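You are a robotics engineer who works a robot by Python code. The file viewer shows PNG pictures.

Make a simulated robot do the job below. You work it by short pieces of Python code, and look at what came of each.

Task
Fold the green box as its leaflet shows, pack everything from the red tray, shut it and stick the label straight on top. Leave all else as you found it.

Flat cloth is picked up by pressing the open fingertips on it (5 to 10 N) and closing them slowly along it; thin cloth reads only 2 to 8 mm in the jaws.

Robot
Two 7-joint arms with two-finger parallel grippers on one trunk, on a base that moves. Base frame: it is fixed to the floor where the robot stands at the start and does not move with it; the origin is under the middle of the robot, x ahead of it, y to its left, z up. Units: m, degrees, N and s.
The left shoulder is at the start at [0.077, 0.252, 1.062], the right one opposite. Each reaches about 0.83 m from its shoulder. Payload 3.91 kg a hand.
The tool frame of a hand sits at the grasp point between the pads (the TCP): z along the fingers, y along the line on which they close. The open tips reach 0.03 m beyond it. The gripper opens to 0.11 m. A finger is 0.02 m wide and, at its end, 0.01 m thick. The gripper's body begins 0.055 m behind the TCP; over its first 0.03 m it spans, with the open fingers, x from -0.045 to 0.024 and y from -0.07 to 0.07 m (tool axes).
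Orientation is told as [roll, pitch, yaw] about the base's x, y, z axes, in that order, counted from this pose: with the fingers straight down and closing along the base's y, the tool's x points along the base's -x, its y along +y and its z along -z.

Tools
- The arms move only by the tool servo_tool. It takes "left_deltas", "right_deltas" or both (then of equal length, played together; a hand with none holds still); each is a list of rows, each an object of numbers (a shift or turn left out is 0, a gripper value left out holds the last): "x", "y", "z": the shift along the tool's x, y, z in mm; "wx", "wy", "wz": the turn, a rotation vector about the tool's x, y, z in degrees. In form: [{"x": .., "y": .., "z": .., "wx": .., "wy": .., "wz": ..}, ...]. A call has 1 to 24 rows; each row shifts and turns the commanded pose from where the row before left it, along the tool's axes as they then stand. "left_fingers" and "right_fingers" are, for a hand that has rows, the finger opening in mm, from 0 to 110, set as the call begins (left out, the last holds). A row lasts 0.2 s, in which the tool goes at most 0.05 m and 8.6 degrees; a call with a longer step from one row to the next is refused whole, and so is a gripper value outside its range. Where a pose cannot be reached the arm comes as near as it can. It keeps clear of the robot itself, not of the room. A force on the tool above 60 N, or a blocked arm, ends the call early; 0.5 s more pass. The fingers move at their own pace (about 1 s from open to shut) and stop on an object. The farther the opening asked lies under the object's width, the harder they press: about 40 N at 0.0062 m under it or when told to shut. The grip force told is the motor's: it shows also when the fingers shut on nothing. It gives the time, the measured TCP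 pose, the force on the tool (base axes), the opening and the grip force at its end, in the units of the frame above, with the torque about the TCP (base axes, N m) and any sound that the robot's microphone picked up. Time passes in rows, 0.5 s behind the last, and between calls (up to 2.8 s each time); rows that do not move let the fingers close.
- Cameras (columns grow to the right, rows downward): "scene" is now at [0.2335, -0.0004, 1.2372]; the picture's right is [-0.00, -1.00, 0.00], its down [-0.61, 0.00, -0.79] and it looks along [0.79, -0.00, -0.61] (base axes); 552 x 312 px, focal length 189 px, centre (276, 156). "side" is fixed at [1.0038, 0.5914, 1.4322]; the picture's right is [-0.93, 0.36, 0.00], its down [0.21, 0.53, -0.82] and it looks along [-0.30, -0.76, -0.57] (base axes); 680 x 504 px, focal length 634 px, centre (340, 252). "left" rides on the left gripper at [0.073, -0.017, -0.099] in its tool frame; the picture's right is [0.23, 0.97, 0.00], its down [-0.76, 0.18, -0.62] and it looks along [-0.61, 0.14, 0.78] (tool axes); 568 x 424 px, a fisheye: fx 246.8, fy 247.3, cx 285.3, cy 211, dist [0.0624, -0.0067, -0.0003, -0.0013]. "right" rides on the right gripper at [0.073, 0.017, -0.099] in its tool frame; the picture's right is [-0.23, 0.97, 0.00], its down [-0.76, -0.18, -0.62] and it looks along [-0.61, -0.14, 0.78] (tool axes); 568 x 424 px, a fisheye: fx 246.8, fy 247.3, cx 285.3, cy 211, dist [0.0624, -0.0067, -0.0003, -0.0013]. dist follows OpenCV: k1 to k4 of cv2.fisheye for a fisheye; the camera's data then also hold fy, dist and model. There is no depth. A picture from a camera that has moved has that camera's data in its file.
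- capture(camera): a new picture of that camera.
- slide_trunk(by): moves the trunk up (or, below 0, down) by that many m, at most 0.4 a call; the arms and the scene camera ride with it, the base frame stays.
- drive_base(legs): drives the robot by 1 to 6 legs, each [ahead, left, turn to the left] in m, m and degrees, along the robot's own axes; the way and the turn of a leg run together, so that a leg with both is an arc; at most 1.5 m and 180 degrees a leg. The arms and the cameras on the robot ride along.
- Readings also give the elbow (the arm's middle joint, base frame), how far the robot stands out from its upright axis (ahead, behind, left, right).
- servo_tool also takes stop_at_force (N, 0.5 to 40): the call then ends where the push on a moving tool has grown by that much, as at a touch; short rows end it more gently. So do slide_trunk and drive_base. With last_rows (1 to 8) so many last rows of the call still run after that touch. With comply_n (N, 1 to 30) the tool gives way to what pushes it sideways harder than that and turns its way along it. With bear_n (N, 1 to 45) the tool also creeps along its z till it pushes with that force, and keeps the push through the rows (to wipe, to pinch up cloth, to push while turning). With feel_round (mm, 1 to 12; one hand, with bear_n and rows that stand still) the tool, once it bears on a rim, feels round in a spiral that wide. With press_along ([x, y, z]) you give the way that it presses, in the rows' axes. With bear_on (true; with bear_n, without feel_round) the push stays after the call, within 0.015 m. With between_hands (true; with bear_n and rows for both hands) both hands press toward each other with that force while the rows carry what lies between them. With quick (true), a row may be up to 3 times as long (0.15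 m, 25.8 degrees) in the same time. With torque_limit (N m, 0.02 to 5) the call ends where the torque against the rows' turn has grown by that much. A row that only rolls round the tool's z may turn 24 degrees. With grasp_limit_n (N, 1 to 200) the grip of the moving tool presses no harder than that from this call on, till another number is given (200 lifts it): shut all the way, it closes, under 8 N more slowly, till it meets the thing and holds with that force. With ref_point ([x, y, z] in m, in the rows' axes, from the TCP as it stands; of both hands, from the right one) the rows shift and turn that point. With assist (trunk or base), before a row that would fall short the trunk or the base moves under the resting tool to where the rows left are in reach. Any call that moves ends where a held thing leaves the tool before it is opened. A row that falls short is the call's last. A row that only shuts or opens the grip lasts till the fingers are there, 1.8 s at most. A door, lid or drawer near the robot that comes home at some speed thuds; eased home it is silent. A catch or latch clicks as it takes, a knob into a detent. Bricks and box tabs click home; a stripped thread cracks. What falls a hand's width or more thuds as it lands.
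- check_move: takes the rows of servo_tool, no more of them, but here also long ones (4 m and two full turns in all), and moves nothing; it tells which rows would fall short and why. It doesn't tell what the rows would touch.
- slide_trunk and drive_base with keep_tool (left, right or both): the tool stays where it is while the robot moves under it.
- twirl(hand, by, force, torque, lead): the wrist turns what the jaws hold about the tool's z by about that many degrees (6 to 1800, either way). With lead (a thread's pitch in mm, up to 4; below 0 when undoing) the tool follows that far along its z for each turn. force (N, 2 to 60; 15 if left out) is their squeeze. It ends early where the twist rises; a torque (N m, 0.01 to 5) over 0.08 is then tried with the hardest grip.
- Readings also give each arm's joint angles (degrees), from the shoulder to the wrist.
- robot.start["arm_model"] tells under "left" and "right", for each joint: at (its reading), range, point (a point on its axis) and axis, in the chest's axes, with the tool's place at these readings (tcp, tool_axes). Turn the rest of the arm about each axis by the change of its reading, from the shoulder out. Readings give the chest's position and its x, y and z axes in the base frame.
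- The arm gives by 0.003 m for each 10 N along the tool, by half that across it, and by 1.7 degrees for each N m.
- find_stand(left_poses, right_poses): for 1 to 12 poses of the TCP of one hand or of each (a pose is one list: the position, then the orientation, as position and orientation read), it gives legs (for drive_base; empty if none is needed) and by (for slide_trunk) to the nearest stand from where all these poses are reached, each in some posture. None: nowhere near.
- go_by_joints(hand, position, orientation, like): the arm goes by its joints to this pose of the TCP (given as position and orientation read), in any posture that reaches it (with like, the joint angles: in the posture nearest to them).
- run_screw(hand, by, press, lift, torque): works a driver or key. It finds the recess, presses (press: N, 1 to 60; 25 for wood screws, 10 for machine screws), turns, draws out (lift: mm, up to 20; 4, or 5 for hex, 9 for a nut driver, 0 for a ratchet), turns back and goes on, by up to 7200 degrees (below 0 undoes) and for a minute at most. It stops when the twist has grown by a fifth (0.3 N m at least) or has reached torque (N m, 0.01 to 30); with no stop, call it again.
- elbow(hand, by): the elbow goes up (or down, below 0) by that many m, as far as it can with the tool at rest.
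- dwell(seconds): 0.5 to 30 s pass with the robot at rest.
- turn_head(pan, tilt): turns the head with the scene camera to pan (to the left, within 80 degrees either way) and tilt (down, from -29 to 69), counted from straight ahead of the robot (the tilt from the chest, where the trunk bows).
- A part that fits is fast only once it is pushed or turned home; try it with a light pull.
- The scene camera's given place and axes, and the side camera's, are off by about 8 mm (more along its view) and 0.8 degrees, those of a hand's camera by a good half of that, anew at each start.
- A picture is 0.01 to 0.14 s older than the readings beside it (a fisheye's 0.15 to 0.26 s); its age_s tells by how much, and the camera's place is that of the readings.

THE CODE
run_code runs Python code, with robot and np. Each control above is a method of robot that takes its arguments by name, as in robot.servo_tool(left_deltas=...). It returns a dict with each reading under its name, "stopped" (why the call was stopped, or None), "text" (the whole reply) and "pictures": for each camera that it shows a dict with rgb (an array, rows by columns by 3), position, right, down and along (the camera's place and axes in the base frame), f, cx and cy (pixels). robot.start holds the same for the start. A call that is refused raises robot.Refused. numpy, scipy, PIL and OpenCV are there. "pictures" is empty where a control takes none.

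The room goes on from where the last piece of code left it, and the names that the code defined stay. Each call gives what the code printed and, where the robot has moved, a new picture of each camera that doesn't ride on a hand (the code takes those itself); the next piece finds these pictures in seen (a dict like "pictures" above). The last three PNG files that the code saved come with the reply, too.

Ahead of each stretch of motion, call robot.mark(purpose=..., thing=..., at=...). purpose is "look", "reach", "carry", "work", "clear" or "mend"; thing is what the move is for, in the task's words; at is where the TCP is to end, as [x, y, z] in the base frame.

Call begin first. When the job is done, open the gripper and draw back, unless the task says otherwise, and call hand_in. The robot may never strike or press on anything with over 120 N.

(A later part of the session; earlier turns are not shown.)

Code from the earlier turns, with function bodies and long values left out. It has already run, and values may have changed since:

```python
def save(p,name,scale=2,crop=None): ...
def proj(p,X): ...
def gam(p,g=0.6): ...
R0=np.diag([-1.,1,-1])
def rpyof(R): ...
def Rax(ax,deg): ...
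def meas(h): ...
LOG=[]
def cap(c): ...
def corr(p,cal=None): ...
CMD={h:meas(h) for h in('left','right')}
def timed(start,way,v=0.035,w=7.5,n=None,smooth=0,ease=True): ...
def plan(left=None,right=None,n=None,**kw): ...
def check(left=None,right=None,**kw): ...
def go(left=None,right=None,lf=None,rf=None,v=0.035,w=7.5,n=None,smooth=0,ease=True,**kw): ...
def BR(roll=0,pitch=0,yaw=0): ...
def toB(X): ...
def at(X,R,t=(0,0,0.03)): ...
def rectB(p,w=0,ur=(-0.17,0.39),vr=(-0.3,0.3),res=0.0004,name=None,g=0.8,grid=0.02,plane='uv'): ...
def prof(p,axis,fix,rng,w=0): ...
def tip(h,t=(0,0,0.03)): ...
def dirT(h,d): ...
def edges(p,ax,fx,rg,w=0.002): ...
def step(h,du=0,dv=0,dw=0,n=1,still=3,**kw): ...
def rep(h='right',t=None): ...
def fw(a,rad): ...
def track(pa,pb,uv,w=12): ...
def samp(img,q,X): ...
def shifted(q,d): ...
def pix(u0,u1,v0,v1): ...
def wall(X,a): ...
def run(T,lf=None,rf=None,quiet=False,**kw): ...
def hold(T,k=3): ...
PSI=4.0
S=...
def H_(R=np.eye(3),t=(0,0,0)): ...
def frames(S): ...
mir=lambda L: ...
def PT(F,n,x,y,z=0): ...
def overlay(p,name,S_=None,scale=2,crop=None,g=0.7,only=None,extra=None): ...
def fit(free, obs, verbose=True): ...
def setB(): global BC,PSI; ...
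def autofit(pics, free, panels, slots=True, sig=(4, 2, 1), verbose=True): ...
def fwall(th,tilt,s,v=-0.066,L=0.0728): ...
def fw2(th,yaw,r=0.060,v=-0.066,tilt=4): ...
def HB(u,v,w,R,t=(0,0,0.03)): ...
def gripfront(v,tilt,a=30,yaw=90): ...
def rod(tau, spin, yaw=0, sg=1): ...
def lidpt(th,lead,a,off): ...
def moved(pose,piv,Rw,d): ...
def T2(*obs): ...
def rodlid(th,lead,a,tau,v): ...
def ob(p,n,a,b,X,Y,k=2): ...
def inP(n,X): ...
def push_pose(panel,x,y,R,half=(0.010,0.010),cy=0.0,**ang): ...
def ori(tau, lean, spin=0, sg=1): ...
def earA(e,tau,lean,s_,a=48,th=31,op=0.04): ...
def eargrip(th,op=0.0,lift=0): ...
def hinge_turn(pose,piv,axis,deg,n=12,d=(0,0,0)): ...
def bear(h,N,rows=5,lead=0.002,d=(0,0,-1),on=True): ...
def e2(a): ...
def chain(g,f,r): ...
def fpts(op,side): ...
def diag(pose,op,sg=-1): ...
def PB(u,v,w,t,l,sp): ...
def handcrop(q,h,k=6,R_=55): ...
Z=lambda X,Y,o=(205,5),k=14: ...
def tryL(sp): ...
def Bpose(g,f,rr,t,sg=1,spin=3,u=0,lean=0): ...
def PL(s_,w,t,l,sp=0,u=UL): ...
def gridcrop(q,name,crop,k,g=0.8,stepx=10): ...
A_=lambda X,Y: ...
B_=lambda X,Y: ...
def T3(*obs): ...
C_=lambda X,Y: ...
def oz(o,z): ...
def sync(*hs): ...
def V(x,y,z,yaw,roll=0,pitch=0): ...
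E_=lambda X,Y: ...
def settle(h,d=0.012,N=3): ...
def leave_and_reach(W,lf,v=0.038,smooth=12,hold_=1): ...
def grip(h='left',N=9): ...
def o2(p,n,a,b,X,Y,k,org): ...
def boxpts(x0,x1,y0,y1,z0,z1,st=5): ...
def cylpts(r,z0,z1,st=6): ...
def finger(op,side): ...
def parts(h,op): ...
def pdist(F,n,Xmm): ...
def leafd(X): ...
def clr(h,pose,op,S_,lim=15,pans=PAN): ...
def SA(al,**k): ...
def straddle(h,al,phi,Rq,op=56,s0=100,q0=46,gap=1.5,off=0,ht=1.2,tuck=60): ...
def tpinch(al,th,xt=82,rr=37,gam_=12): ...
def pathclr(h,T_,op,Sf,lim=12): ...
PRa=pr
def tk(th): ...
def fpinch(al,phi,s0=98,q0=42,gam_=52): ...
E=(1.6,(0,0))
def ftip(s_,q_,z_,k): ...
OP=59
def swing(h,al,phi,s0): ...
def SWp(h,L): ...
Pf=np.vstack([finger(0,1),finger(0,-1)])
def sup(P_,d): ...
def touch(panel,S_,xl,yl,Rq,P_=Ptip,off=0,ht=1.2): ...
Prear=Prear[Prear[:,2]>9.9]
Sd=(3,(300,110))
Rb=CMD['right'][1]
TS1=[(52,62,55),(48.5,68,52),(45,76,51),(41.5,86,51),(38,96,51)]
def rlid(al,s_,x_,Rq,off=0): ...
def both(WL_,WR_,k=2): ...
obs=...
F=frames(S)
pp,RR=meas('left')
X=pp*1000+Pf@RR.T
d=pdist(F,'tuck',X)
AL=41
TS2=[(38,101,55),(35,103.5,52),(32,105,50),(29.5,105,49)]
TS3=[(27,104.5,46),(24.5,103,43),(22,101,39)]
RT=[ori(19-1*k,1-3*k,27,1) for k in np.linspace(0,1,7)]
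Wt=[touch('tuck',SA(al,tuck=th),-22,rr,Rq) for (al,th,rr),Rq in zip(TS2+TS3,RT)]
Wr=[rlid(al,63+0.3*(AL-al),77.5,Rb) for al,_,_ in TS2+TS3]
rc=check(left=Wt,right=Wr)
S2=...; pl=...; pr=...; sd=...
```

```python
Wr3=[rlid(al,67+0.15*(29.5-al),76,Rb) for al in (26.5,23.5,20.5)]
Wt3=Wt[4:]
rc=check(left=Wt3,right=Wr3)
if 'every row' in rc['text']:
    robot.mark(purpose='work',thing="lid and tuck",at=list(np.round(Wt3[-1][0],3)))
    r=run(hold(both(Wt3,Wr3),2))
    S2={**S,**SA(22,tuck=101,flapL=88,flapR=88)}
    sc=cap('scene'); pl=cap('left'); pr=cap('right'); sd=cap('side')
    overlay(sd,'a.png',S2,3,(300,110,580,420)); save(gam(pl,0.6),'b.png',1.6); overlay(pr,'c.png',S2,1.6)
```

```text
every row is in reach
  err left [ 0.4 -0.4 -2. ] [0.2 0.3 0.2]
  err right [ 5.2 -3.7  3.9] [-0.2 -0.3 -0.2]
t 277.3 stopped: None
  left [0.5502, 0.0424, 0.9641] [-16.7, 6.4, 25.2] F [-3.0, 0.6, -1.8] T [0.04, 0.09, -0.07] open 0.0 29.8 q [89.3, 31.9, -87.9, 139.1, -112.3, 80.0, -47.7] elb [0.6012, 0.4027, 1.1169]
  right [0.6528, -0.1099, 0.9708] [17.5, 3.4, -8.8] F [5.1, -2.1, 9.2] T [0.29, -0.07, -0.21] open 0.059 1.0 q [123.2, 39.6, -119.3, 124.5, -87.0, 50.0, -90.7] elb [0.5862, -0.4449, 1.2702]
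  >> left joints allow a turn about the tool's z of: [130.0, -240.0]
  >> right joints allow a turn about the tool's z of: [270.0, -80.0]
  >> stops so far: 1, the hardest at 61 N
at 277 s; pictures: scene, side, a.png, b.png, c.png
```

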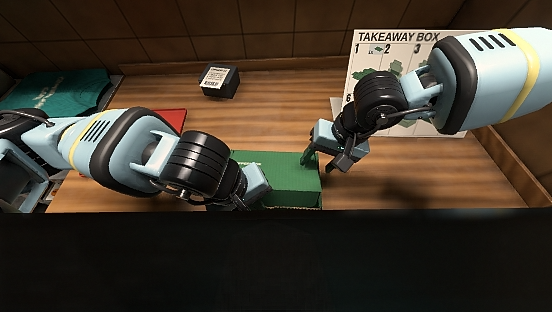

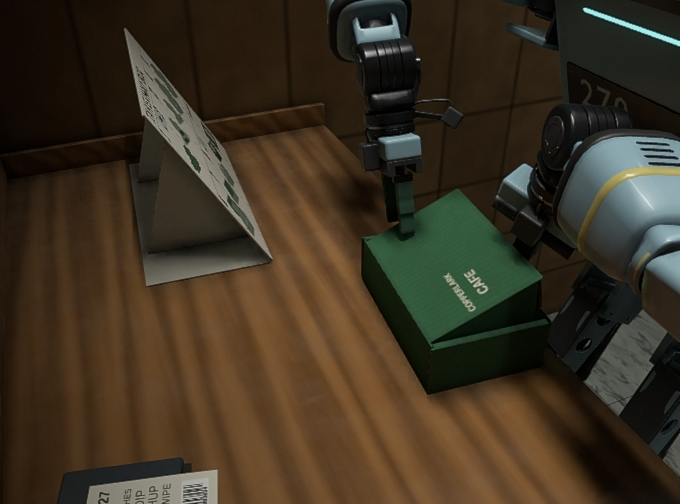

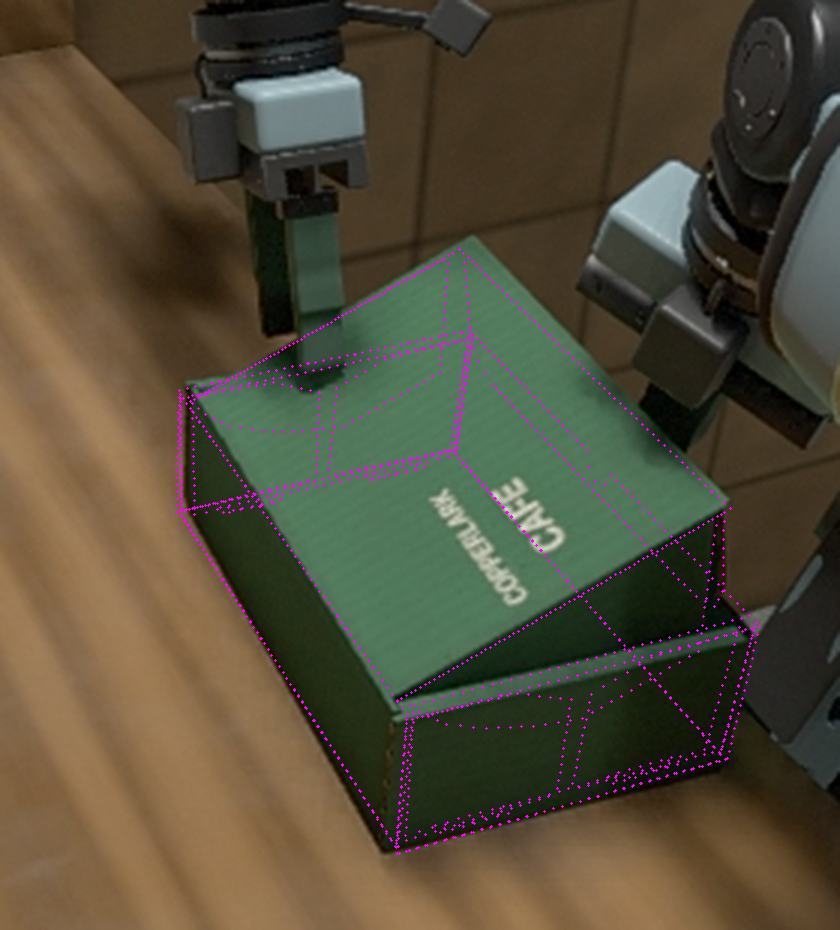

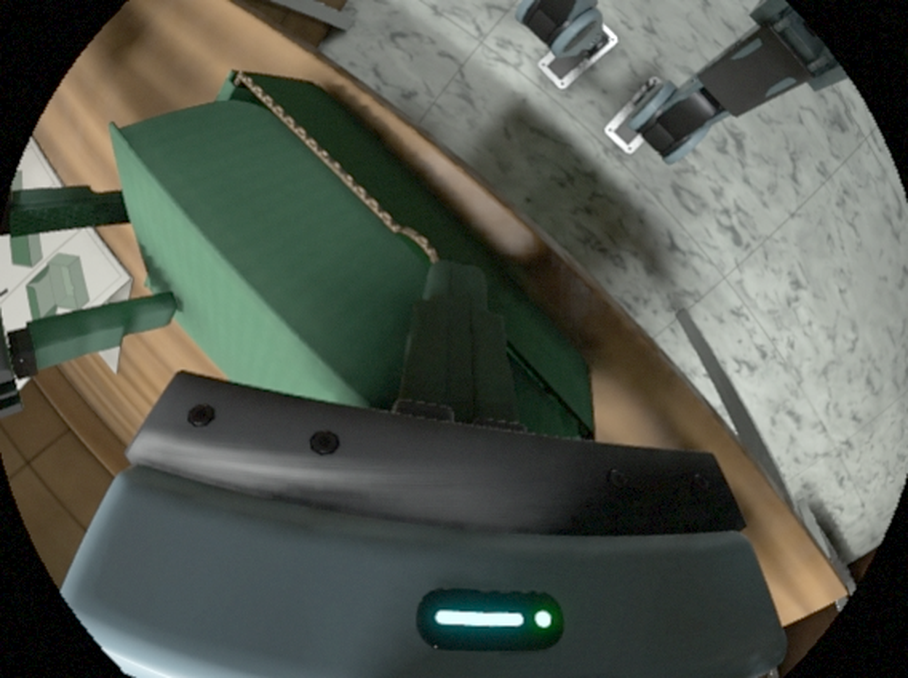

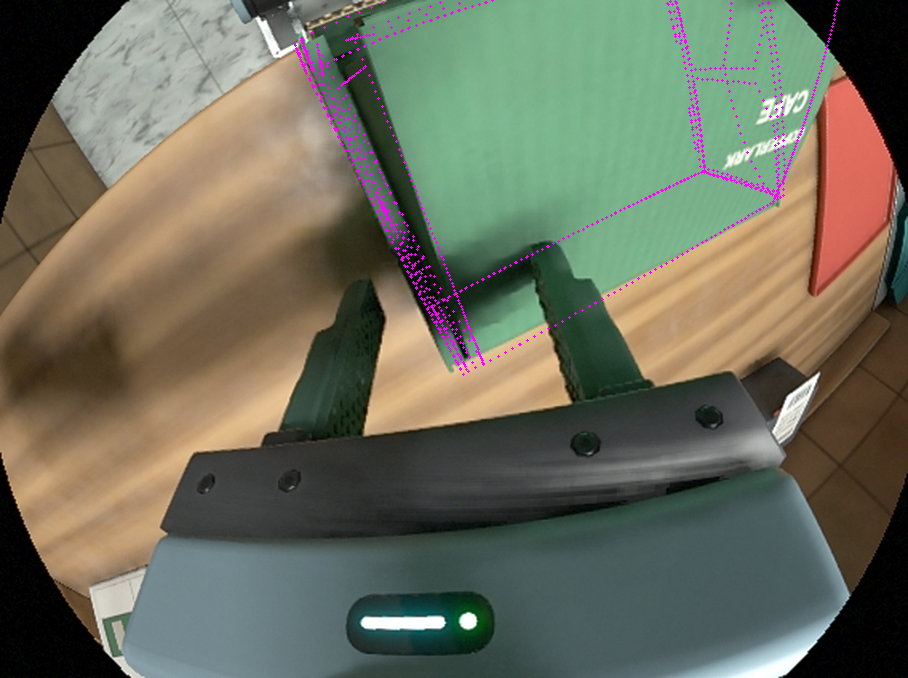

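```python
S.update(psi=-1.8,x=0.6325); setB()
c0=CMD['left']; Rz=Rax([0,0,1],PSI)
La=(c0[0]+Rz@np.array([-0.010,0,0.004]),ori(18,0,27,1)); 
Lb=HB(-84,22,128,ori(14,3,22,1)); Lc=HB(-62,15,136,ori(8,3,16,1))
Wr4=[rlid(al,69,76,Rb) for al in (18.5,16.5,15)]
TL=timed(c0,[La,Lb,Lc],v=0.012,smooth=5); pathclr('left',TL,0,SA(20,tuck=98),8)
rc=check(left=[La,Lb,Lc],right=Wr4)
if 'every row' in rc['text']:
    robot.mark(purpose='reach',thing="lid (front edge)",at=list(np.round(Lc[0],3)))
    TR=timed(CMD['right'],Wr4,n=4,ease=False); TR+=[TR[-1]]*(len(TL)-len(TR))
    r=run(hold({'left':TL,'right':TR},1))
    S2={**S,**SA(17,tuck=98,flapL=88,flapR=88)}
    sc=cap('scene'); pl=cap('left'); pr=cap('right'); sd=cap('side')
    overlay(sd,'a.png',S2,3,(300,110,580,420)); save(gam(pl,0.6),'b.png',1.6); overlay(pr,'c.png',S2,1.6)
```

```text
left 0 [-88.  23.  89.] {'f-:tuck': 5.3}
   left 5 [-75.  19. 131.] {'f+:lid': 7.5, 'f+:tuck': 7.5, 'f-:lid': 7.5, 'f-:tuck': 7.5}
every row is in reach
  err left [1.6 0.4 0.5] [ 0.1  0.2 -0. ]
  err right [ 5.2 -2.7  2.7] [-0.3 -0.1  0. ]
t 279.6 stopped: None
  left [0.5743, 0.0292, 1.0172] [-6.7, 5.2, 14.1] F [-0.3, 0.4, 0.0] T [0.04, -0.03, -0.01] open 0.0 30.4 q [99.6, 23.4, -84.1, 128.7, -92.8, 88.4, -60.9] elb [0.6339, 0.3546, 1.1721]
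  right [0.6472, -0.1089, 0.9637] [17.4, 3.5, -8.6] F [2.9, 0.8, 5.1] T [0.19, 0.0, -0.08] open 0.059 0.5 q [122.3, 39.3, -120.0, 125.3, -88.9, 49.4, -89.3] elb [0.5896, -0.4409, 1.2649]
  >> left joints allow a turn about the tool's z of: [110.0, -230.0]
  >> right joints allow a turn about the tool's z of: [260.0, -80.0]
  >> stops so far: 1, the hardest at 61 N
at 280 s; pictures: scene, side, a.png, b.png, c.png
```

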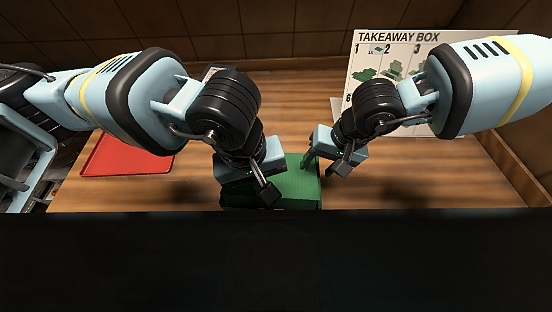

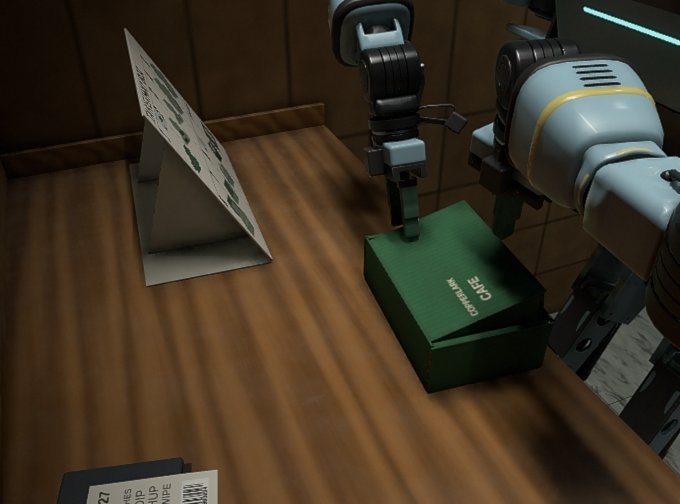

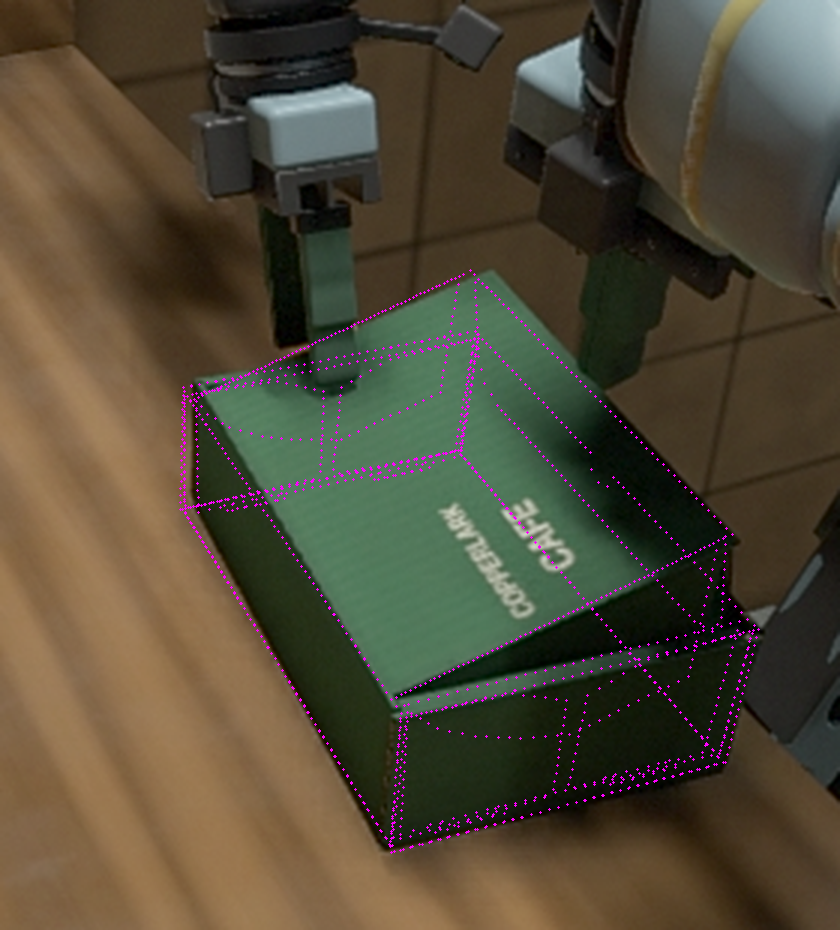

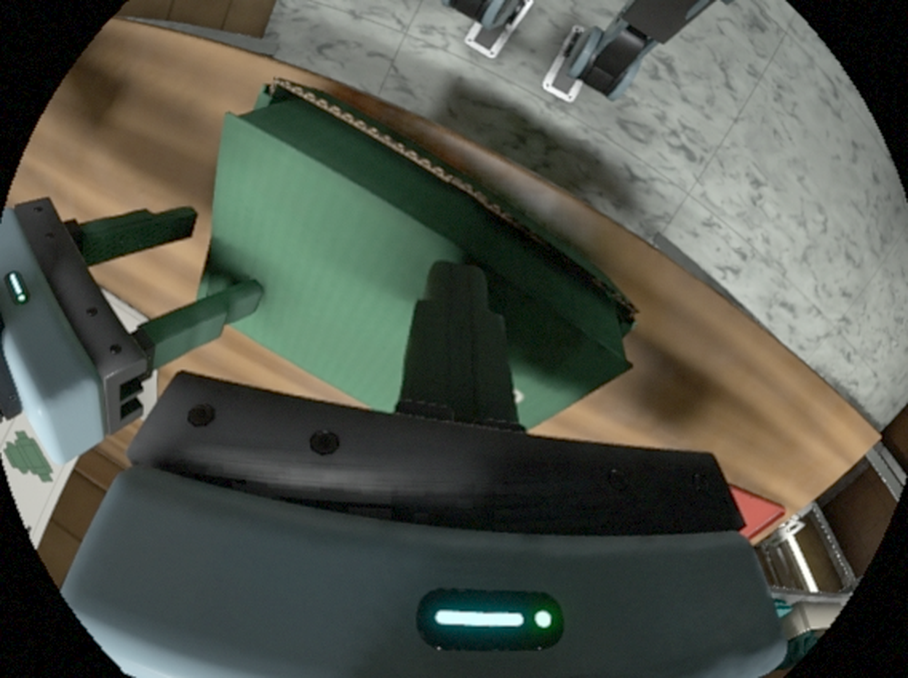

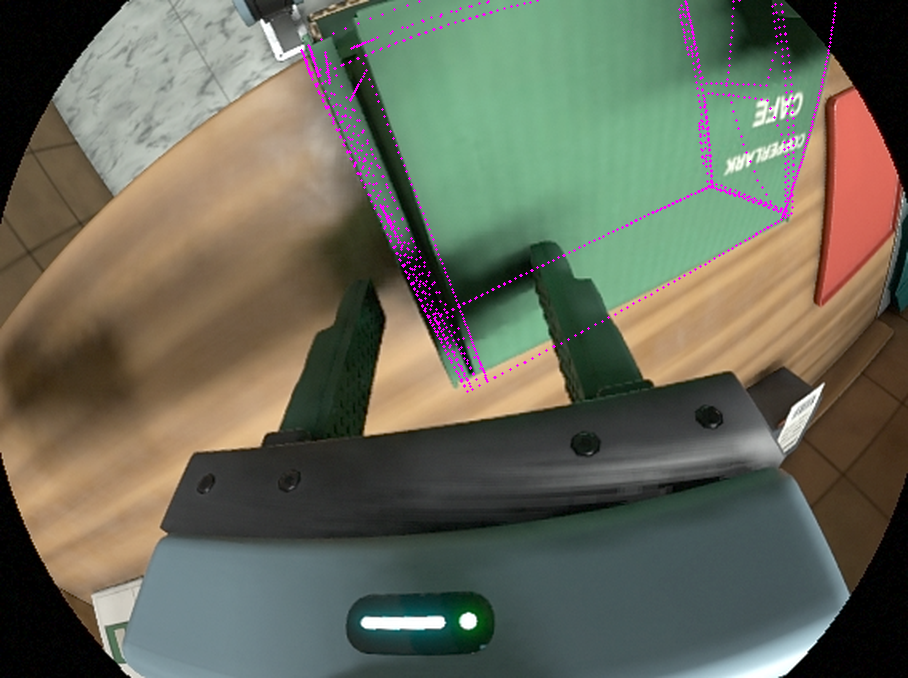

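```python
S.update(psi=-2.4,x=0.630); setB()
Rp=ori(3,2,8,1)
W=[HB(-53,8,118,ori(5,3,12,1)),HB(-55,6,95,Rp),HB(-56,6,74,Rp),HB(-56,6,64,Rp)]
rc=check(left=W)
if 'every row' in rc['text']:
    robot.mark(purpose='work',thing="lid (press it shut)",at=list(np.round(W[2][0],3)))
    r=go(left=W[:2],v=0.014,ease=False)
    if not r['stopped'] and np.linalg.norm(r['left_contact_force'])<8:
        r=go(left=W[2:],v=0.004,ease=False,stop_at_force=9)
    print(tip('left'))
    S2={**S,**SA(0,tuck=90,flapL=88,flapR=88)}
    sc=cap('scene'); pl=cap('left'); pr=cap('right'); sd=cap('side')
    gridcrop(sd,'a.png',(330,150,580,420),4); save(gam(pl,0.6),'b.png',1.6); save(gam(pr,0.8),'c.png',1.6)
```

```text
every row is in reach
  err left [-0.5 -1.5  0.4] [ 0.2  0.3 -0.1]
t 280.8 stopped: None
  left [0.5759, 0.016, 0.9763] [-2.5, 2.7, 5.5] F [-1.2, -0.6, 2.6] T [0.04, 0.05, 0.04] open 0.0 29.9 q [97.9, 18.6, -90.0, 124.4, -97.9, 89.4, -68.8] elb [0.6425, 0.3306, 1.1563]
  >> left joints allow a turn about the tool's z of: [100.0, -240.0]
  >> stops so far: 1, the hardest at 61 N
  err left [ 1.9 -0.3  8.2] [ 0.2  0.  -0. ]
t 283.0 stopped: stopped in row 8 (left hand): the force on the tool changed by as much as was asked; the commanded pose now lies on the row's line, as far along as the tool got
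  left [0.5773, 0.0173, 0.9531] [-2.5, 2.4, 5.6] F [0.1, 0.3, 1.6] T [0.04, -0.02, 0.0] open 0.0 29.7 q [95.7, 18.7, -92.4, 123.8, -101.5, 87.9, -69.1] elb [0.6345, 0.3297, 1.1429]
  >> left joints allow a turn about the tool's z of: [100.0, -250.0]
  >> stops so far: 1, the hardest at 61 N
  >> stopped in row 8 (left hand): the force on the tool changed by as much as was asked; the commanded pose now lies on the row's line, as far along as the tool got
[-54.1   5.9  72.2]
at 283 s; pictures: scene, side, a.png, b.png, c.png
```

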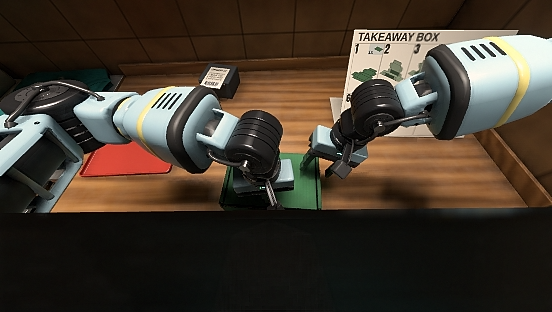

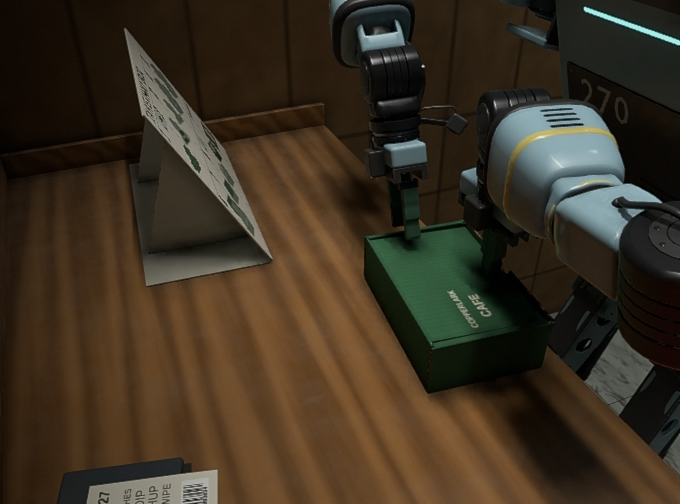

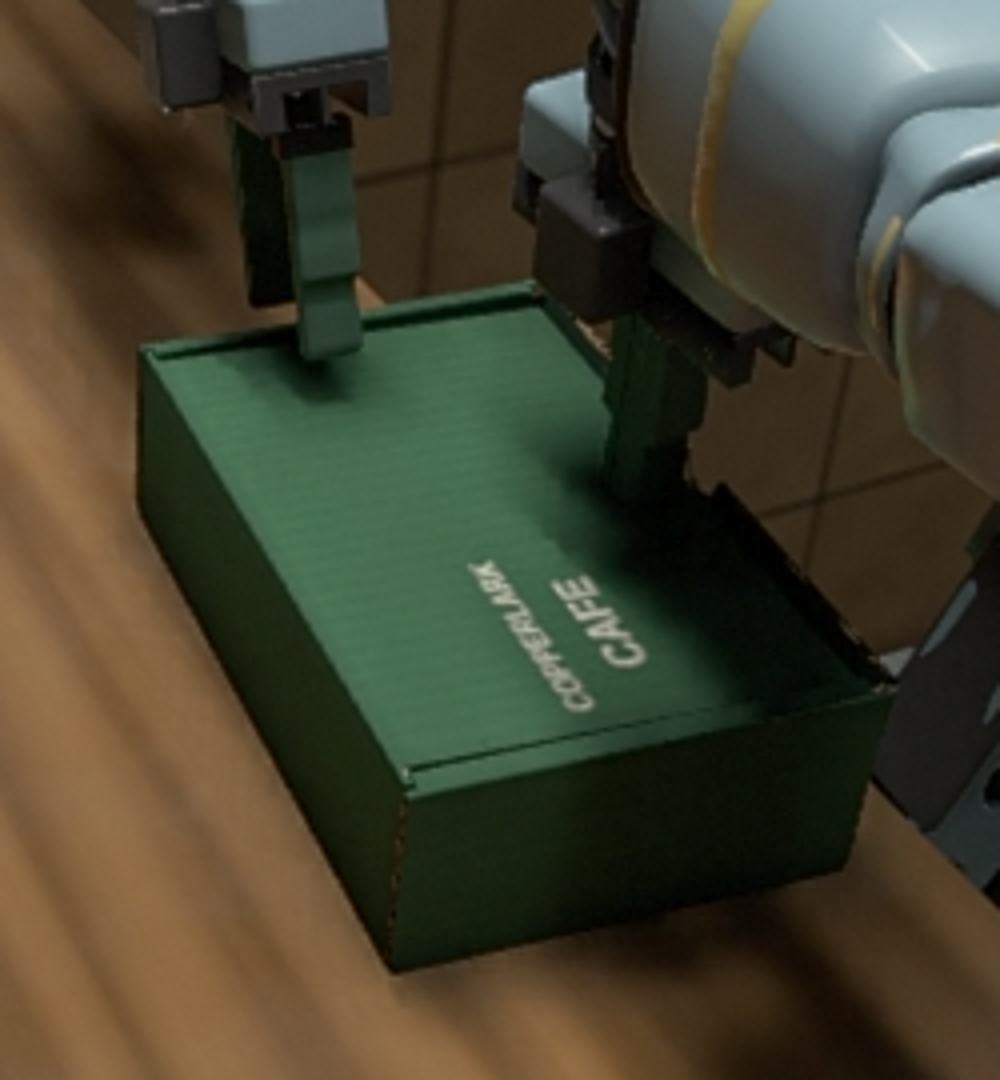

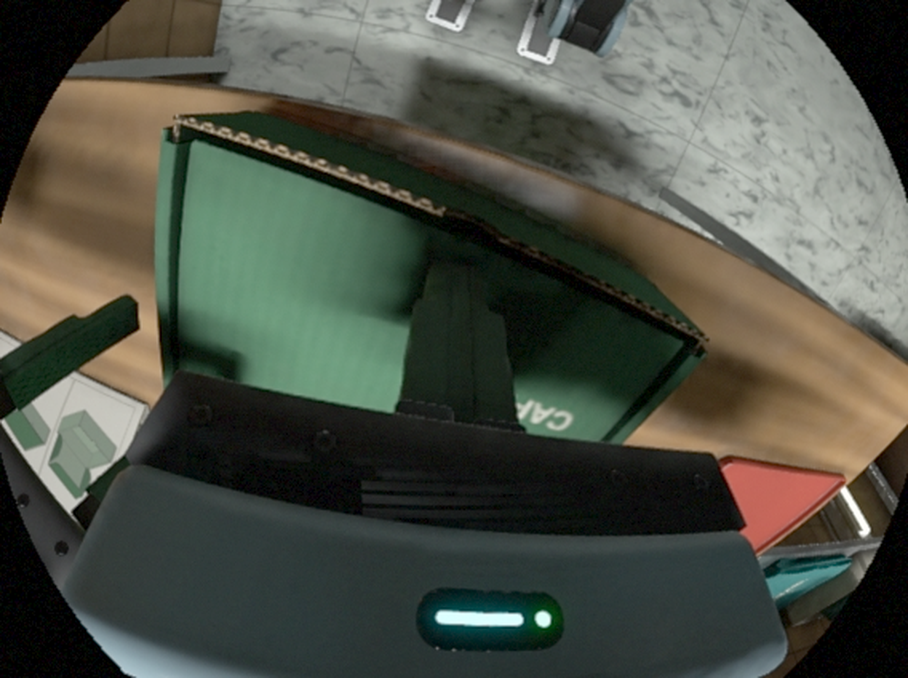

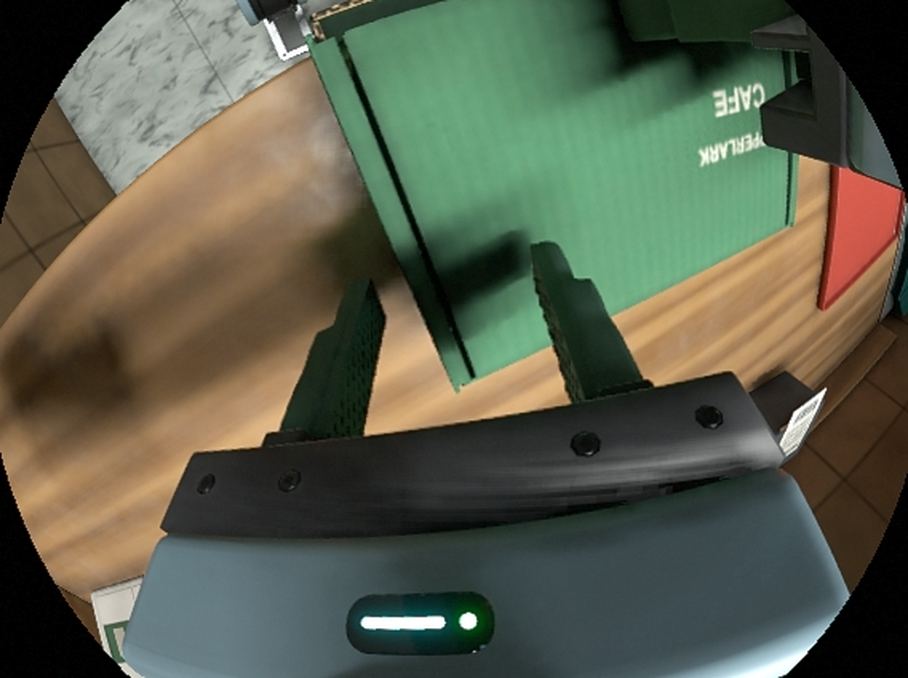

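```python
print(len(LOG), type(LOG[-1]), list(LOG[-1].keys()) if isinstance(LOG[-1],dict) else None)
Xl=np.array([1.03,0.235,0.935]); cands=[]
for i,q_ in enumerate(LOG):
    qq=q_ if isinstance(q_,dict) else q_[-1]
    c=corr(qq); d=Xl-c['position']
    if d@c['along']<=0.05: continue
    uv=proj(c,Xl); H,Wd=qq['rgb'].shape[:2]
    if 30<uv[0]<Wd-30 and 25<uv[1]<H-15 and qq.get('model')=='fisheye' and np.hypot(uv[0]-285,uv[1]-211)<255: cands.append((round(np.linalg.norm(d),3),i,uv.round(),np.round(c['position'],3)))
for c in sorted(cands,key=lambda a:a[0])[:25]: print(c)
gridcrop(sd,'a.png',(40,440,240,504),5); gridcrop(PRa,'b.png',(370,15,475,100),9)
```

```text
263 <class 'dict'> ['position', 'right', 'down', 'along', 'f', 'cx', 'cy', 'age_s', 'rgb', 'cam', 'hands']
(np.float64(0.258), 45, array([188., 333.]), array([0.787, 0.312, 0.977]))
(np.float64(0.311), 195, array([158., 360.]), array([0.821, 0.172, 1.156]))
(np.float64(0.318), 62, array([221., 400.]), array([0.718, 0.26 , 0.991]))
(np.float64(0.323), 67, array([245., 392.]), array([0.718, 0.219, 1.017]))
(np.float64(0.345), 206, array([119., 324.]), array([0.77 , 0.2  , 1.159]))
(np.float64(0.346), 198, array([148., 368.]), array([0.785, 0.163, 1.168]))
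(np.float64(0.346), 203, array([148., 368.]), array([0.785, 0.163, 1.168]))
(np.float64(0.373), 213, array([113., 338.]), array([0.742, 0.181, 1.166]))
(np.float64(0.373), 216, array([113., 338.]), array([0.742, 0.181, 1.166]))
(np.float64(0.373), 221, array([113., 339.]), array([0.742, 0.181, 1.165]))
(np.float64(0.373), 224, array([113., 339.]), array([0.742, 0.181, 1.165]))
(np.float64(0.379), 209, array([109., 342.]), array([0.734, 0.178, 1.165]))
(np.float64(0.395), 211, array([117., 374.]), array([0.726, 0.132, 1.166]))
(np.float64(0.426), 178, array([124., 385.]), array([0.628, 0.368, 0.986]))
(np.float64(0.44), 228, array([136., 350.]), array([0.655, 0.146, 1.149]))
(np.float64(0.444), 92, array([298., 335.]), array([0.602, 0.124, 0.968]))
(np.float64(0.446), 74, array([305., 331.]), array([0.602, 0.113, 0.97 ]))
(np.float64(0.446), 99, array([304., 329.]), array([0.602, 0.112, 0.967]))
(np.float64(0.446), 103, array([304., 329.]), array([0.602, 0.112, 0.967]))
(np.float64(0.447), 76, array([304., 329.]), array([0.601, 0.112, 0.968]))
(np.float64(0.449), 132, array([304., 332.]), array([0.6  , 0.112, 0.966]))
(np.float64(0.464), 185, array([341., 404.]), array([0.605, 0.062, 0.999]))
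(np.float64(0.465), 177, array([385., 405.]), array([ 0.634, -0.003,  0.988]))
(np.float64(0.469), 232, array([148., 341.]), array([0.604, 0.146, 1.11 ]))
(np.float64(0.475), 8, array([265., 204.]), array([0.749, 0.206, 1.317]))
at 283 s; pictures: a.png, b.png
```

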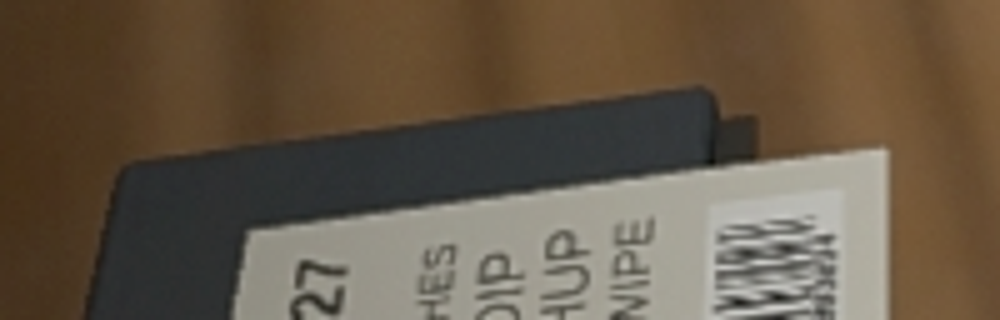

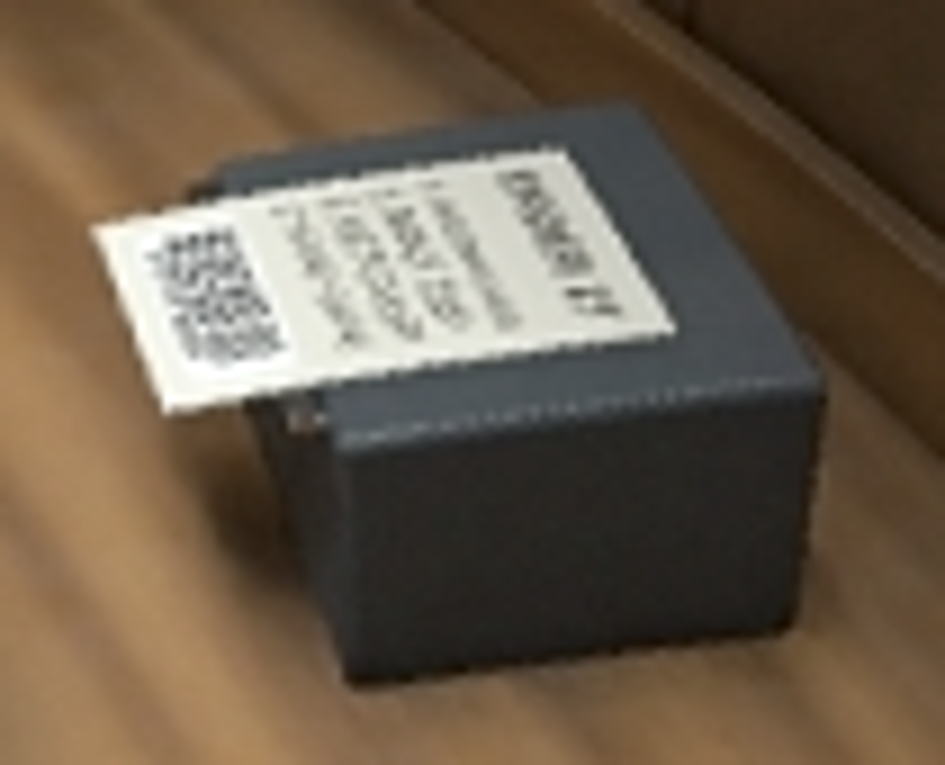

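```python
scs=[i for i,q_ in enumerate(LOG) if q_['cam']=='scene']; print(scs[-12:])
SCL=LOG[scs[-7]]
gridcrop(SCL,'a.png',(190,58,250,106),16); gridcrop(LOG[8],'b.png',(215,160,315,250),9); gridcrop(LOG[45],'c.png',(120,270,260,400),7)
```

```text
[215, 220, 223, 227, 231, 235, 239, 243, 247, 251, 255, 259]
at 283 s; pictures: a.png, b.png, c.png
```

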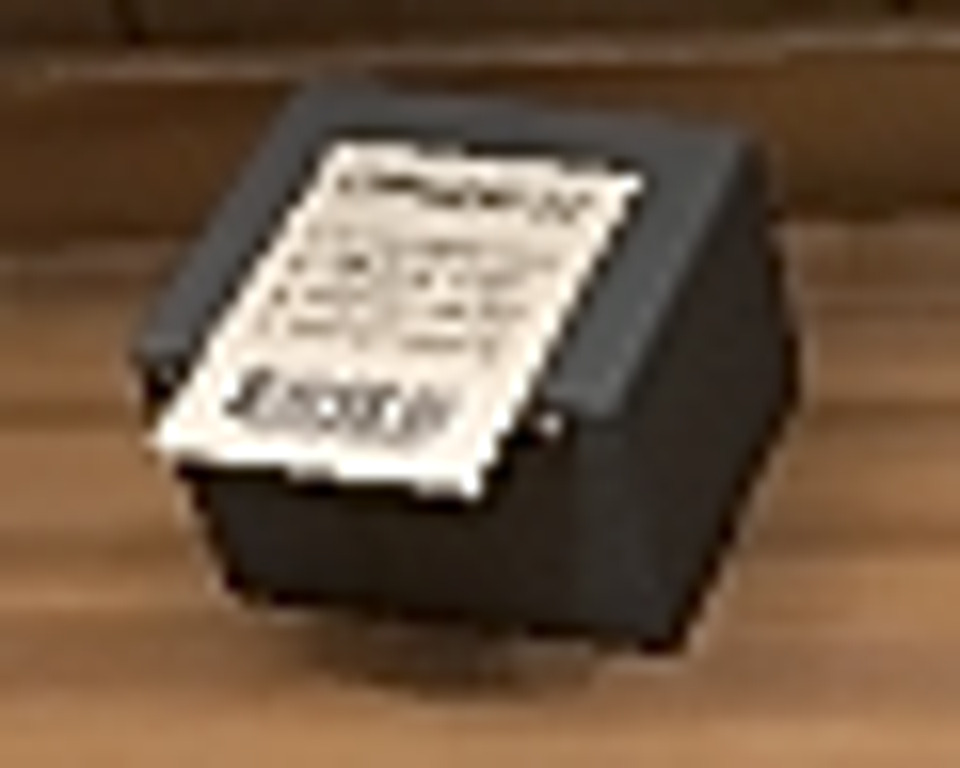

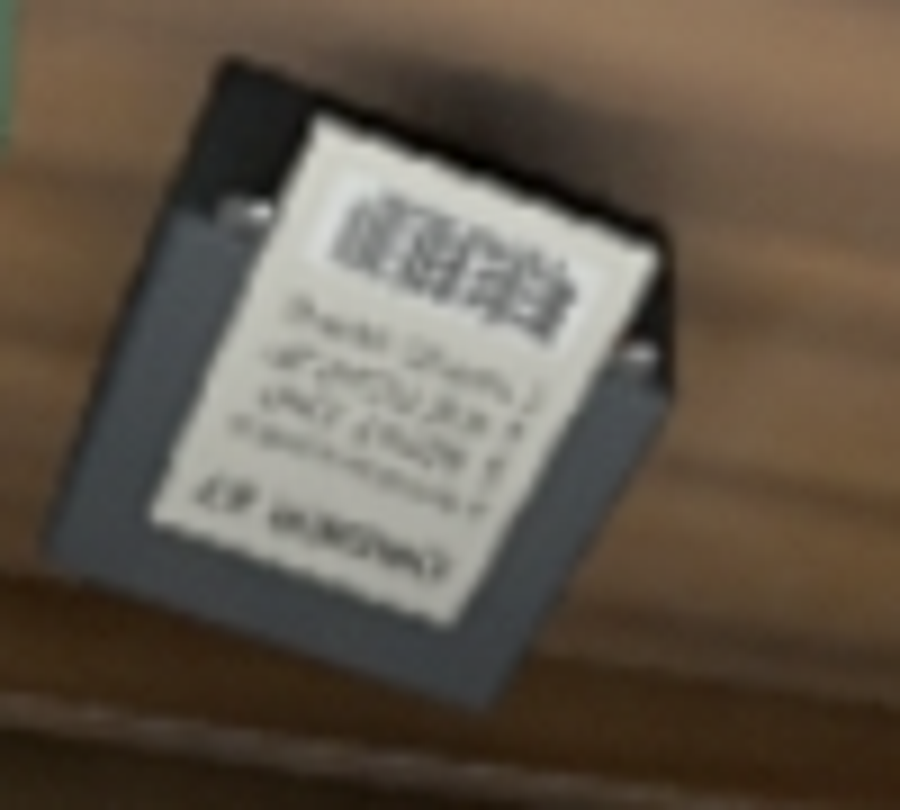

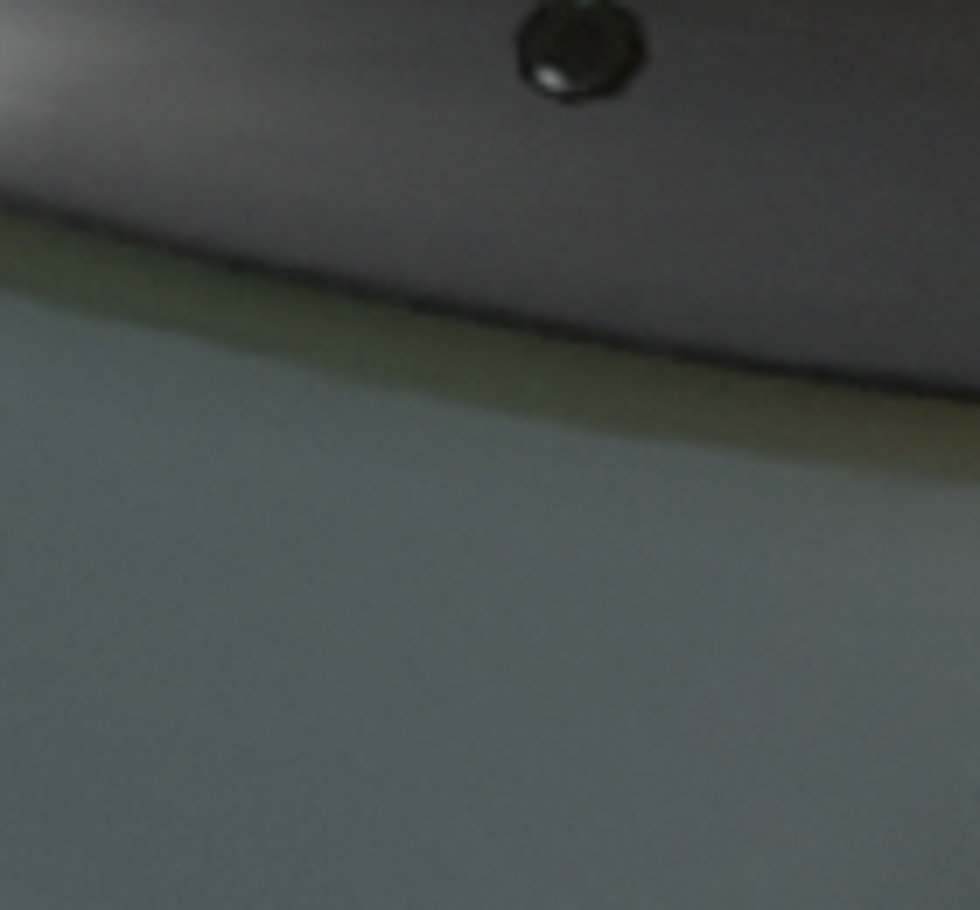

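```python
def px(p_,org,k,X,Y): return (p_,org[0]+X/k,org[1]+Y/k)
a_=(SCL,(190,58),16); b_=(LOG[8],(215,160),9); c_=(PRa,(370,15),9); d_=(sd,(40,440),5)
LC={'FR':[px(*a_,477,494),px(*b_,316,112),px(*c_,166,416),px(*d_,889,149)],
    'FL':[px(*a_,148,444),px(*b_,660,248),px(*c_,88,228)],
    'BR':[px(*a_,645,176),px(*b_,149,521),px(*c_,680,332),px(*d_,246,230)],
    'BL':[px(*a_,335,140),px(*b_,449,629),px(*c_,563,149)],
    'prFR':[px(*a_,610,412),px(*b_,172,205),px(*c_,335,438),px(*d_,712,88)],
    'prBR':[px(*a_,750,135),px(*b_,44,552),px(*c_,826,380),px(*d_,123,165)],
    'barFR':[px(*b_,220,200),px(*c_,292,430),px(*d_,757,116)]}
LX={}
for k,v in LC.items(): X,e=T3(*v); LX[k]=X; print(k,X.round(4),np.round(e,4))
print('len',np.linalg.norm(LX['FR']-LX['BR']),np.linalg.norm(LX['FL']-LX['BL']),'wid',np.linalg.norm(LX['FR']-LX['FL']),np.linalg.norm(LX['BR']-LX['BL']))
print('yaw',[np.degrees(np.arctan2(*(LX[b]-LX[a])[[1,0]])) for a,b in(('FR','BR'),('FL','BL'),('prFR','prBR'))])
# leaflet step 8 from the best view so far
best=[]
Xf=np.array([0.86,-0.42,0.93])
for i,q_ in enumerate(LOG):
    c=corr(q_); d=Xf-c['position']
    if d@c['along']>0.05:
        uv=proj(c,Xf); H,Wd=q_['rgb'].shape[:2]
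        if 40<uv[0]<Wd-40 and 30<uv[1]<(230 if q_.get('model')=='fisheye' else H-30): best.append((round(np.linalg.norm(d)/q_['f']*1000,2),i,q_['cam'],uv.round()))
print(sorted(best,key=lambda a:a[0])[:8])
```

```text
FR [0.9777 0.1955 0.9234] [0.0009 0.0033 0.0045 0.0007]
FL [0.992  0.2702 0.926 ] [0.0005 0.0034 0.0039]
BR [1.0903 0.1723 0.925 ] [0.0012 0.0019 0.0037 0.0011]
BL [1.1062 0.2476 0.9255] [0.0017 0.0023 0.0033]
prFR [1.0057 0.1698 0.9237] [0.0016 0.0033 0.0048 0.001 ]
prBR [1.1106 0.1484 0.9224] [0.0012 0.0037 0.005  0.0003]
barFR [1.0003 0.1791 0.9242] [0.0018 0.003  0.002 ]
len 0.1149682560064404 0.11635528162655225 wid 0.07615544088326845 0.07701430304392136
yaw [np.float64(-11.623257431932906), np.float64(-11.176328664820987), np.float64(-11.540766666706302)]
[(np.float64(1.78), 1, 'side', array([211., 163.])), (np.float64(1.78), 4, 'side', array([211., 163.])), (np.float64(1.78), 11, 'side', array([211., 163.])), (np.float64(1.78), 15, 'side', array([211., 163.])), (np.float64(1.78), 20, 'side', array([211., 163.])), (np.float64(1.78), 24, 'side', array([211., 163.])), (np.float64(1.78), 25, 'side', array([211., 163.])), (np.float64(1.78), 27, 'side', array([211., 163.]))]
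at 283 s; pictures: none, as the robot has not moved
```

```python
LY=-11.5; LF=(LX['FR']+LX['FL'])/2; LF[2]=0.925; ld=np.array([np.cos(np.radians(LY)),np.sin(np.radians(LY)),0])
def hori(yaw,tilt): return Rax([0,0,1],yaw)@Rax([0,1,0],-(90-tilt))@Rax([0,0,1],90)@R0
Rg=hori(LY,8); print(Rg.round(2))
preL=at(LF-ld*0.030+[0,0,0.004],Rg); gL=at(LF+ld*0.016,Rg)
def mix(yaw,pit,sp): return Rax([0,0,1],yaw)@Rax([0,1,0],pit)@Rax([0,0,1],sp)@R0
W=[HB(-50,10,105,ori(3,2,10,1)),at(np.array([0.66,0.10,1.0]),mix(0,-5,30)),at(np.array([0.80,0.215,1.0]),mix(-5,-35,62)),at(np.array([0.905,0.25,0.955]),mix(-10,-70,84)),preL]
check(left=W+[gL])
T=plan(left=W,v=0.036,smooth=12); print(len(T['left']))
for ps in T['left'][::2]+[gL]:
    X=ps[0]+np.vstack(list(parts('left',30).values()))@ps[1].T/1000; print((ps[0]+ps[1]@[0,0,.03]).round(3),'lowest',X[:,2].min().round(3),clr('left',ps,30,SA(0,tuck=90,flapL=88,flapR=88),25))
place=HB(-42,0,73.5+15,hori(PSI,8)); prs=HB(45,0,74,ori(15,10,0,-1))
fs=robot.find_stand(left_poses=[list(place[0])+list(rpyof(place[1])),list(place[0]+[0,0,0.04])+list(rpyof(place[1])),list(place[0]+[-0.04,0,0])+list(rpyof(place[1]))],right_poses=[list(prs[0])+list(rpyof(prs[1]))]); print(fs['text'])
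```

```text
[[-0.2  -0.14  0.97]
 [-0.98  0.03 -0.2 ]
 [-0.   -0.99 -0.14]]
left hand would fall short: row 4 (row 4: joint 5 at its end (1 is at the shoulder); short by 0.032 m and 11.0 degrees; another posture of the arm reaches the last pose; with assist the robot looks for a place from which the rows are in reach)
18
[0.578 0.018 0.94 ] lowest 0.939 {'f+:lid': 15.2, 'f+:tuck': 16.9, 'f+:front': 20.3, 'f-:lid': 17.0, 'f-:tuck': 21.2}
[0.619 0.059 0.977] lowest 0.976 {}
[0.668 0.106 0.999] lowest 0.997 {}
[0.719 0.147 0.999] lowest 0.991 {}
[0.769 0.189 0.999] lowest 0.987 {}
[0.816 0.22  0.993] lowest 0.976 {}
[0.855 0.232 0.976] lowest 0.955 {}
[0.893 0.245 0.96 ] lowest 0.929 {}
[0.942 0.242 0.936] lowest 0.883 {}
[1.001 0.23  0.925] lowest 0.868 {}
legs: [[-0.15, -0.075, 0.0], [0.0, 0.0, 30.0]]
by: 0.0
at 283 s; pictures: scene, side
```

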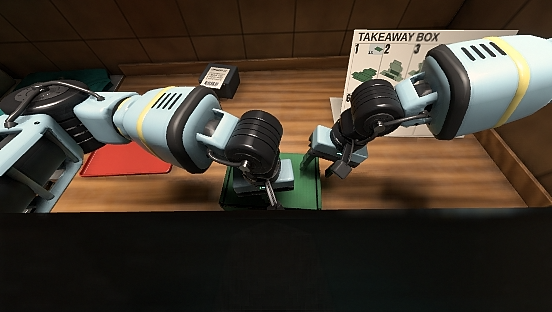

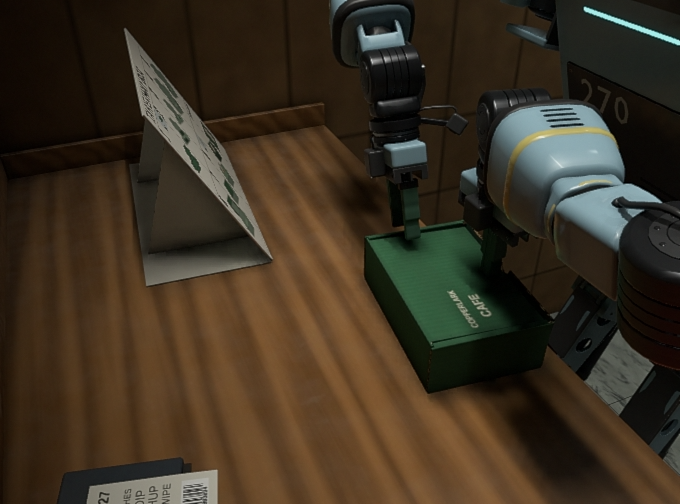

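```python
for name,W_ in {'a':W,
 'b':[W[0],W[1],at(np.array([0.80,0.18,1.0]),mix(-25,-35,82)),at(np.array([0.90,0.225,0.96]),mix(-28,-72,95)),preL],
 'c':[W[0],at(np.array([0.66,0.08,1.0]),ori(20,0,30,1)),at(np.array([0.78,0.15,0.99]),mix(-45,-55,100)),at(np.array([0.89,0.21,0.955]),mix(-35,-80,92)),preL],
 'd':[W[0],W[1],at(np.array([0.80,0.215,1.0]),mix(-5,-35,20)),at(np.array([0.905,0.25,0.955]),mix(-10,-70,20)),preL]}.items():
    T=plan(left=W_,v=0.036,smooth=12)['left']; print(name,len(T)); check(left=(T+[gL])[:24])
print(robot.start['arm_model']['left'])
```

```text
a 18
every row is in reach
b 19
every row is in reach
c 19
every row is in reach
d 24
left hand would fall short: row 13, 14 (row 13: joint 5 at its end (1 is at the shoulder); short by 0.009 m and 3.0 degrees; another posture of the arm reaches the last pose; with assist the robot looks for a place from which the rows are in reach)
{'at': [135.27, 41.28, -71.33, 97.87, -75.3, 115.16, -118.43], 'range': [[-66.0, 170.0], [-23.0, 147.0], [-147.0, 147.0], [2.0, 144.0], [-164.0, 164.0], [-115.0, 115.0], [-172.0, 172.0]], 'point': [[0.02, 0.182, 0.0], [0.02, 0.252, 0.0], [0.0728, 0.3179, 0.0533], [0.2024, 0.4502, 0.1978], [0.2325, 0.3887, 0.2744], [0.2614, 0.2225, 0.3976], [0.2907, 0.2225, 0.3511]], 'axis': [[0.0, -1.0, 0.0], [-0.7105, 0.0, 0.7037], [-0.5288, -0.6598, -0.5339], [0.8217, -0.2405, -0.5167], [-0.1381, 0.7956, -0.5899], [0.7434, 0.4768, 0.4691], [-0.5337, 0.0, 0.8457]], 'slides': [False, False, False, False, False, False, False], 'tcp': [0.3628, 0.2225, 0.2369], 'tool_axes': [[-0.8457, -0.0008, -0.5337], [-0.0007, 1.0, -0.0005], [0.5337, 0.0, -0.8457]]}
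at 283 s; pictures: scene, side
```

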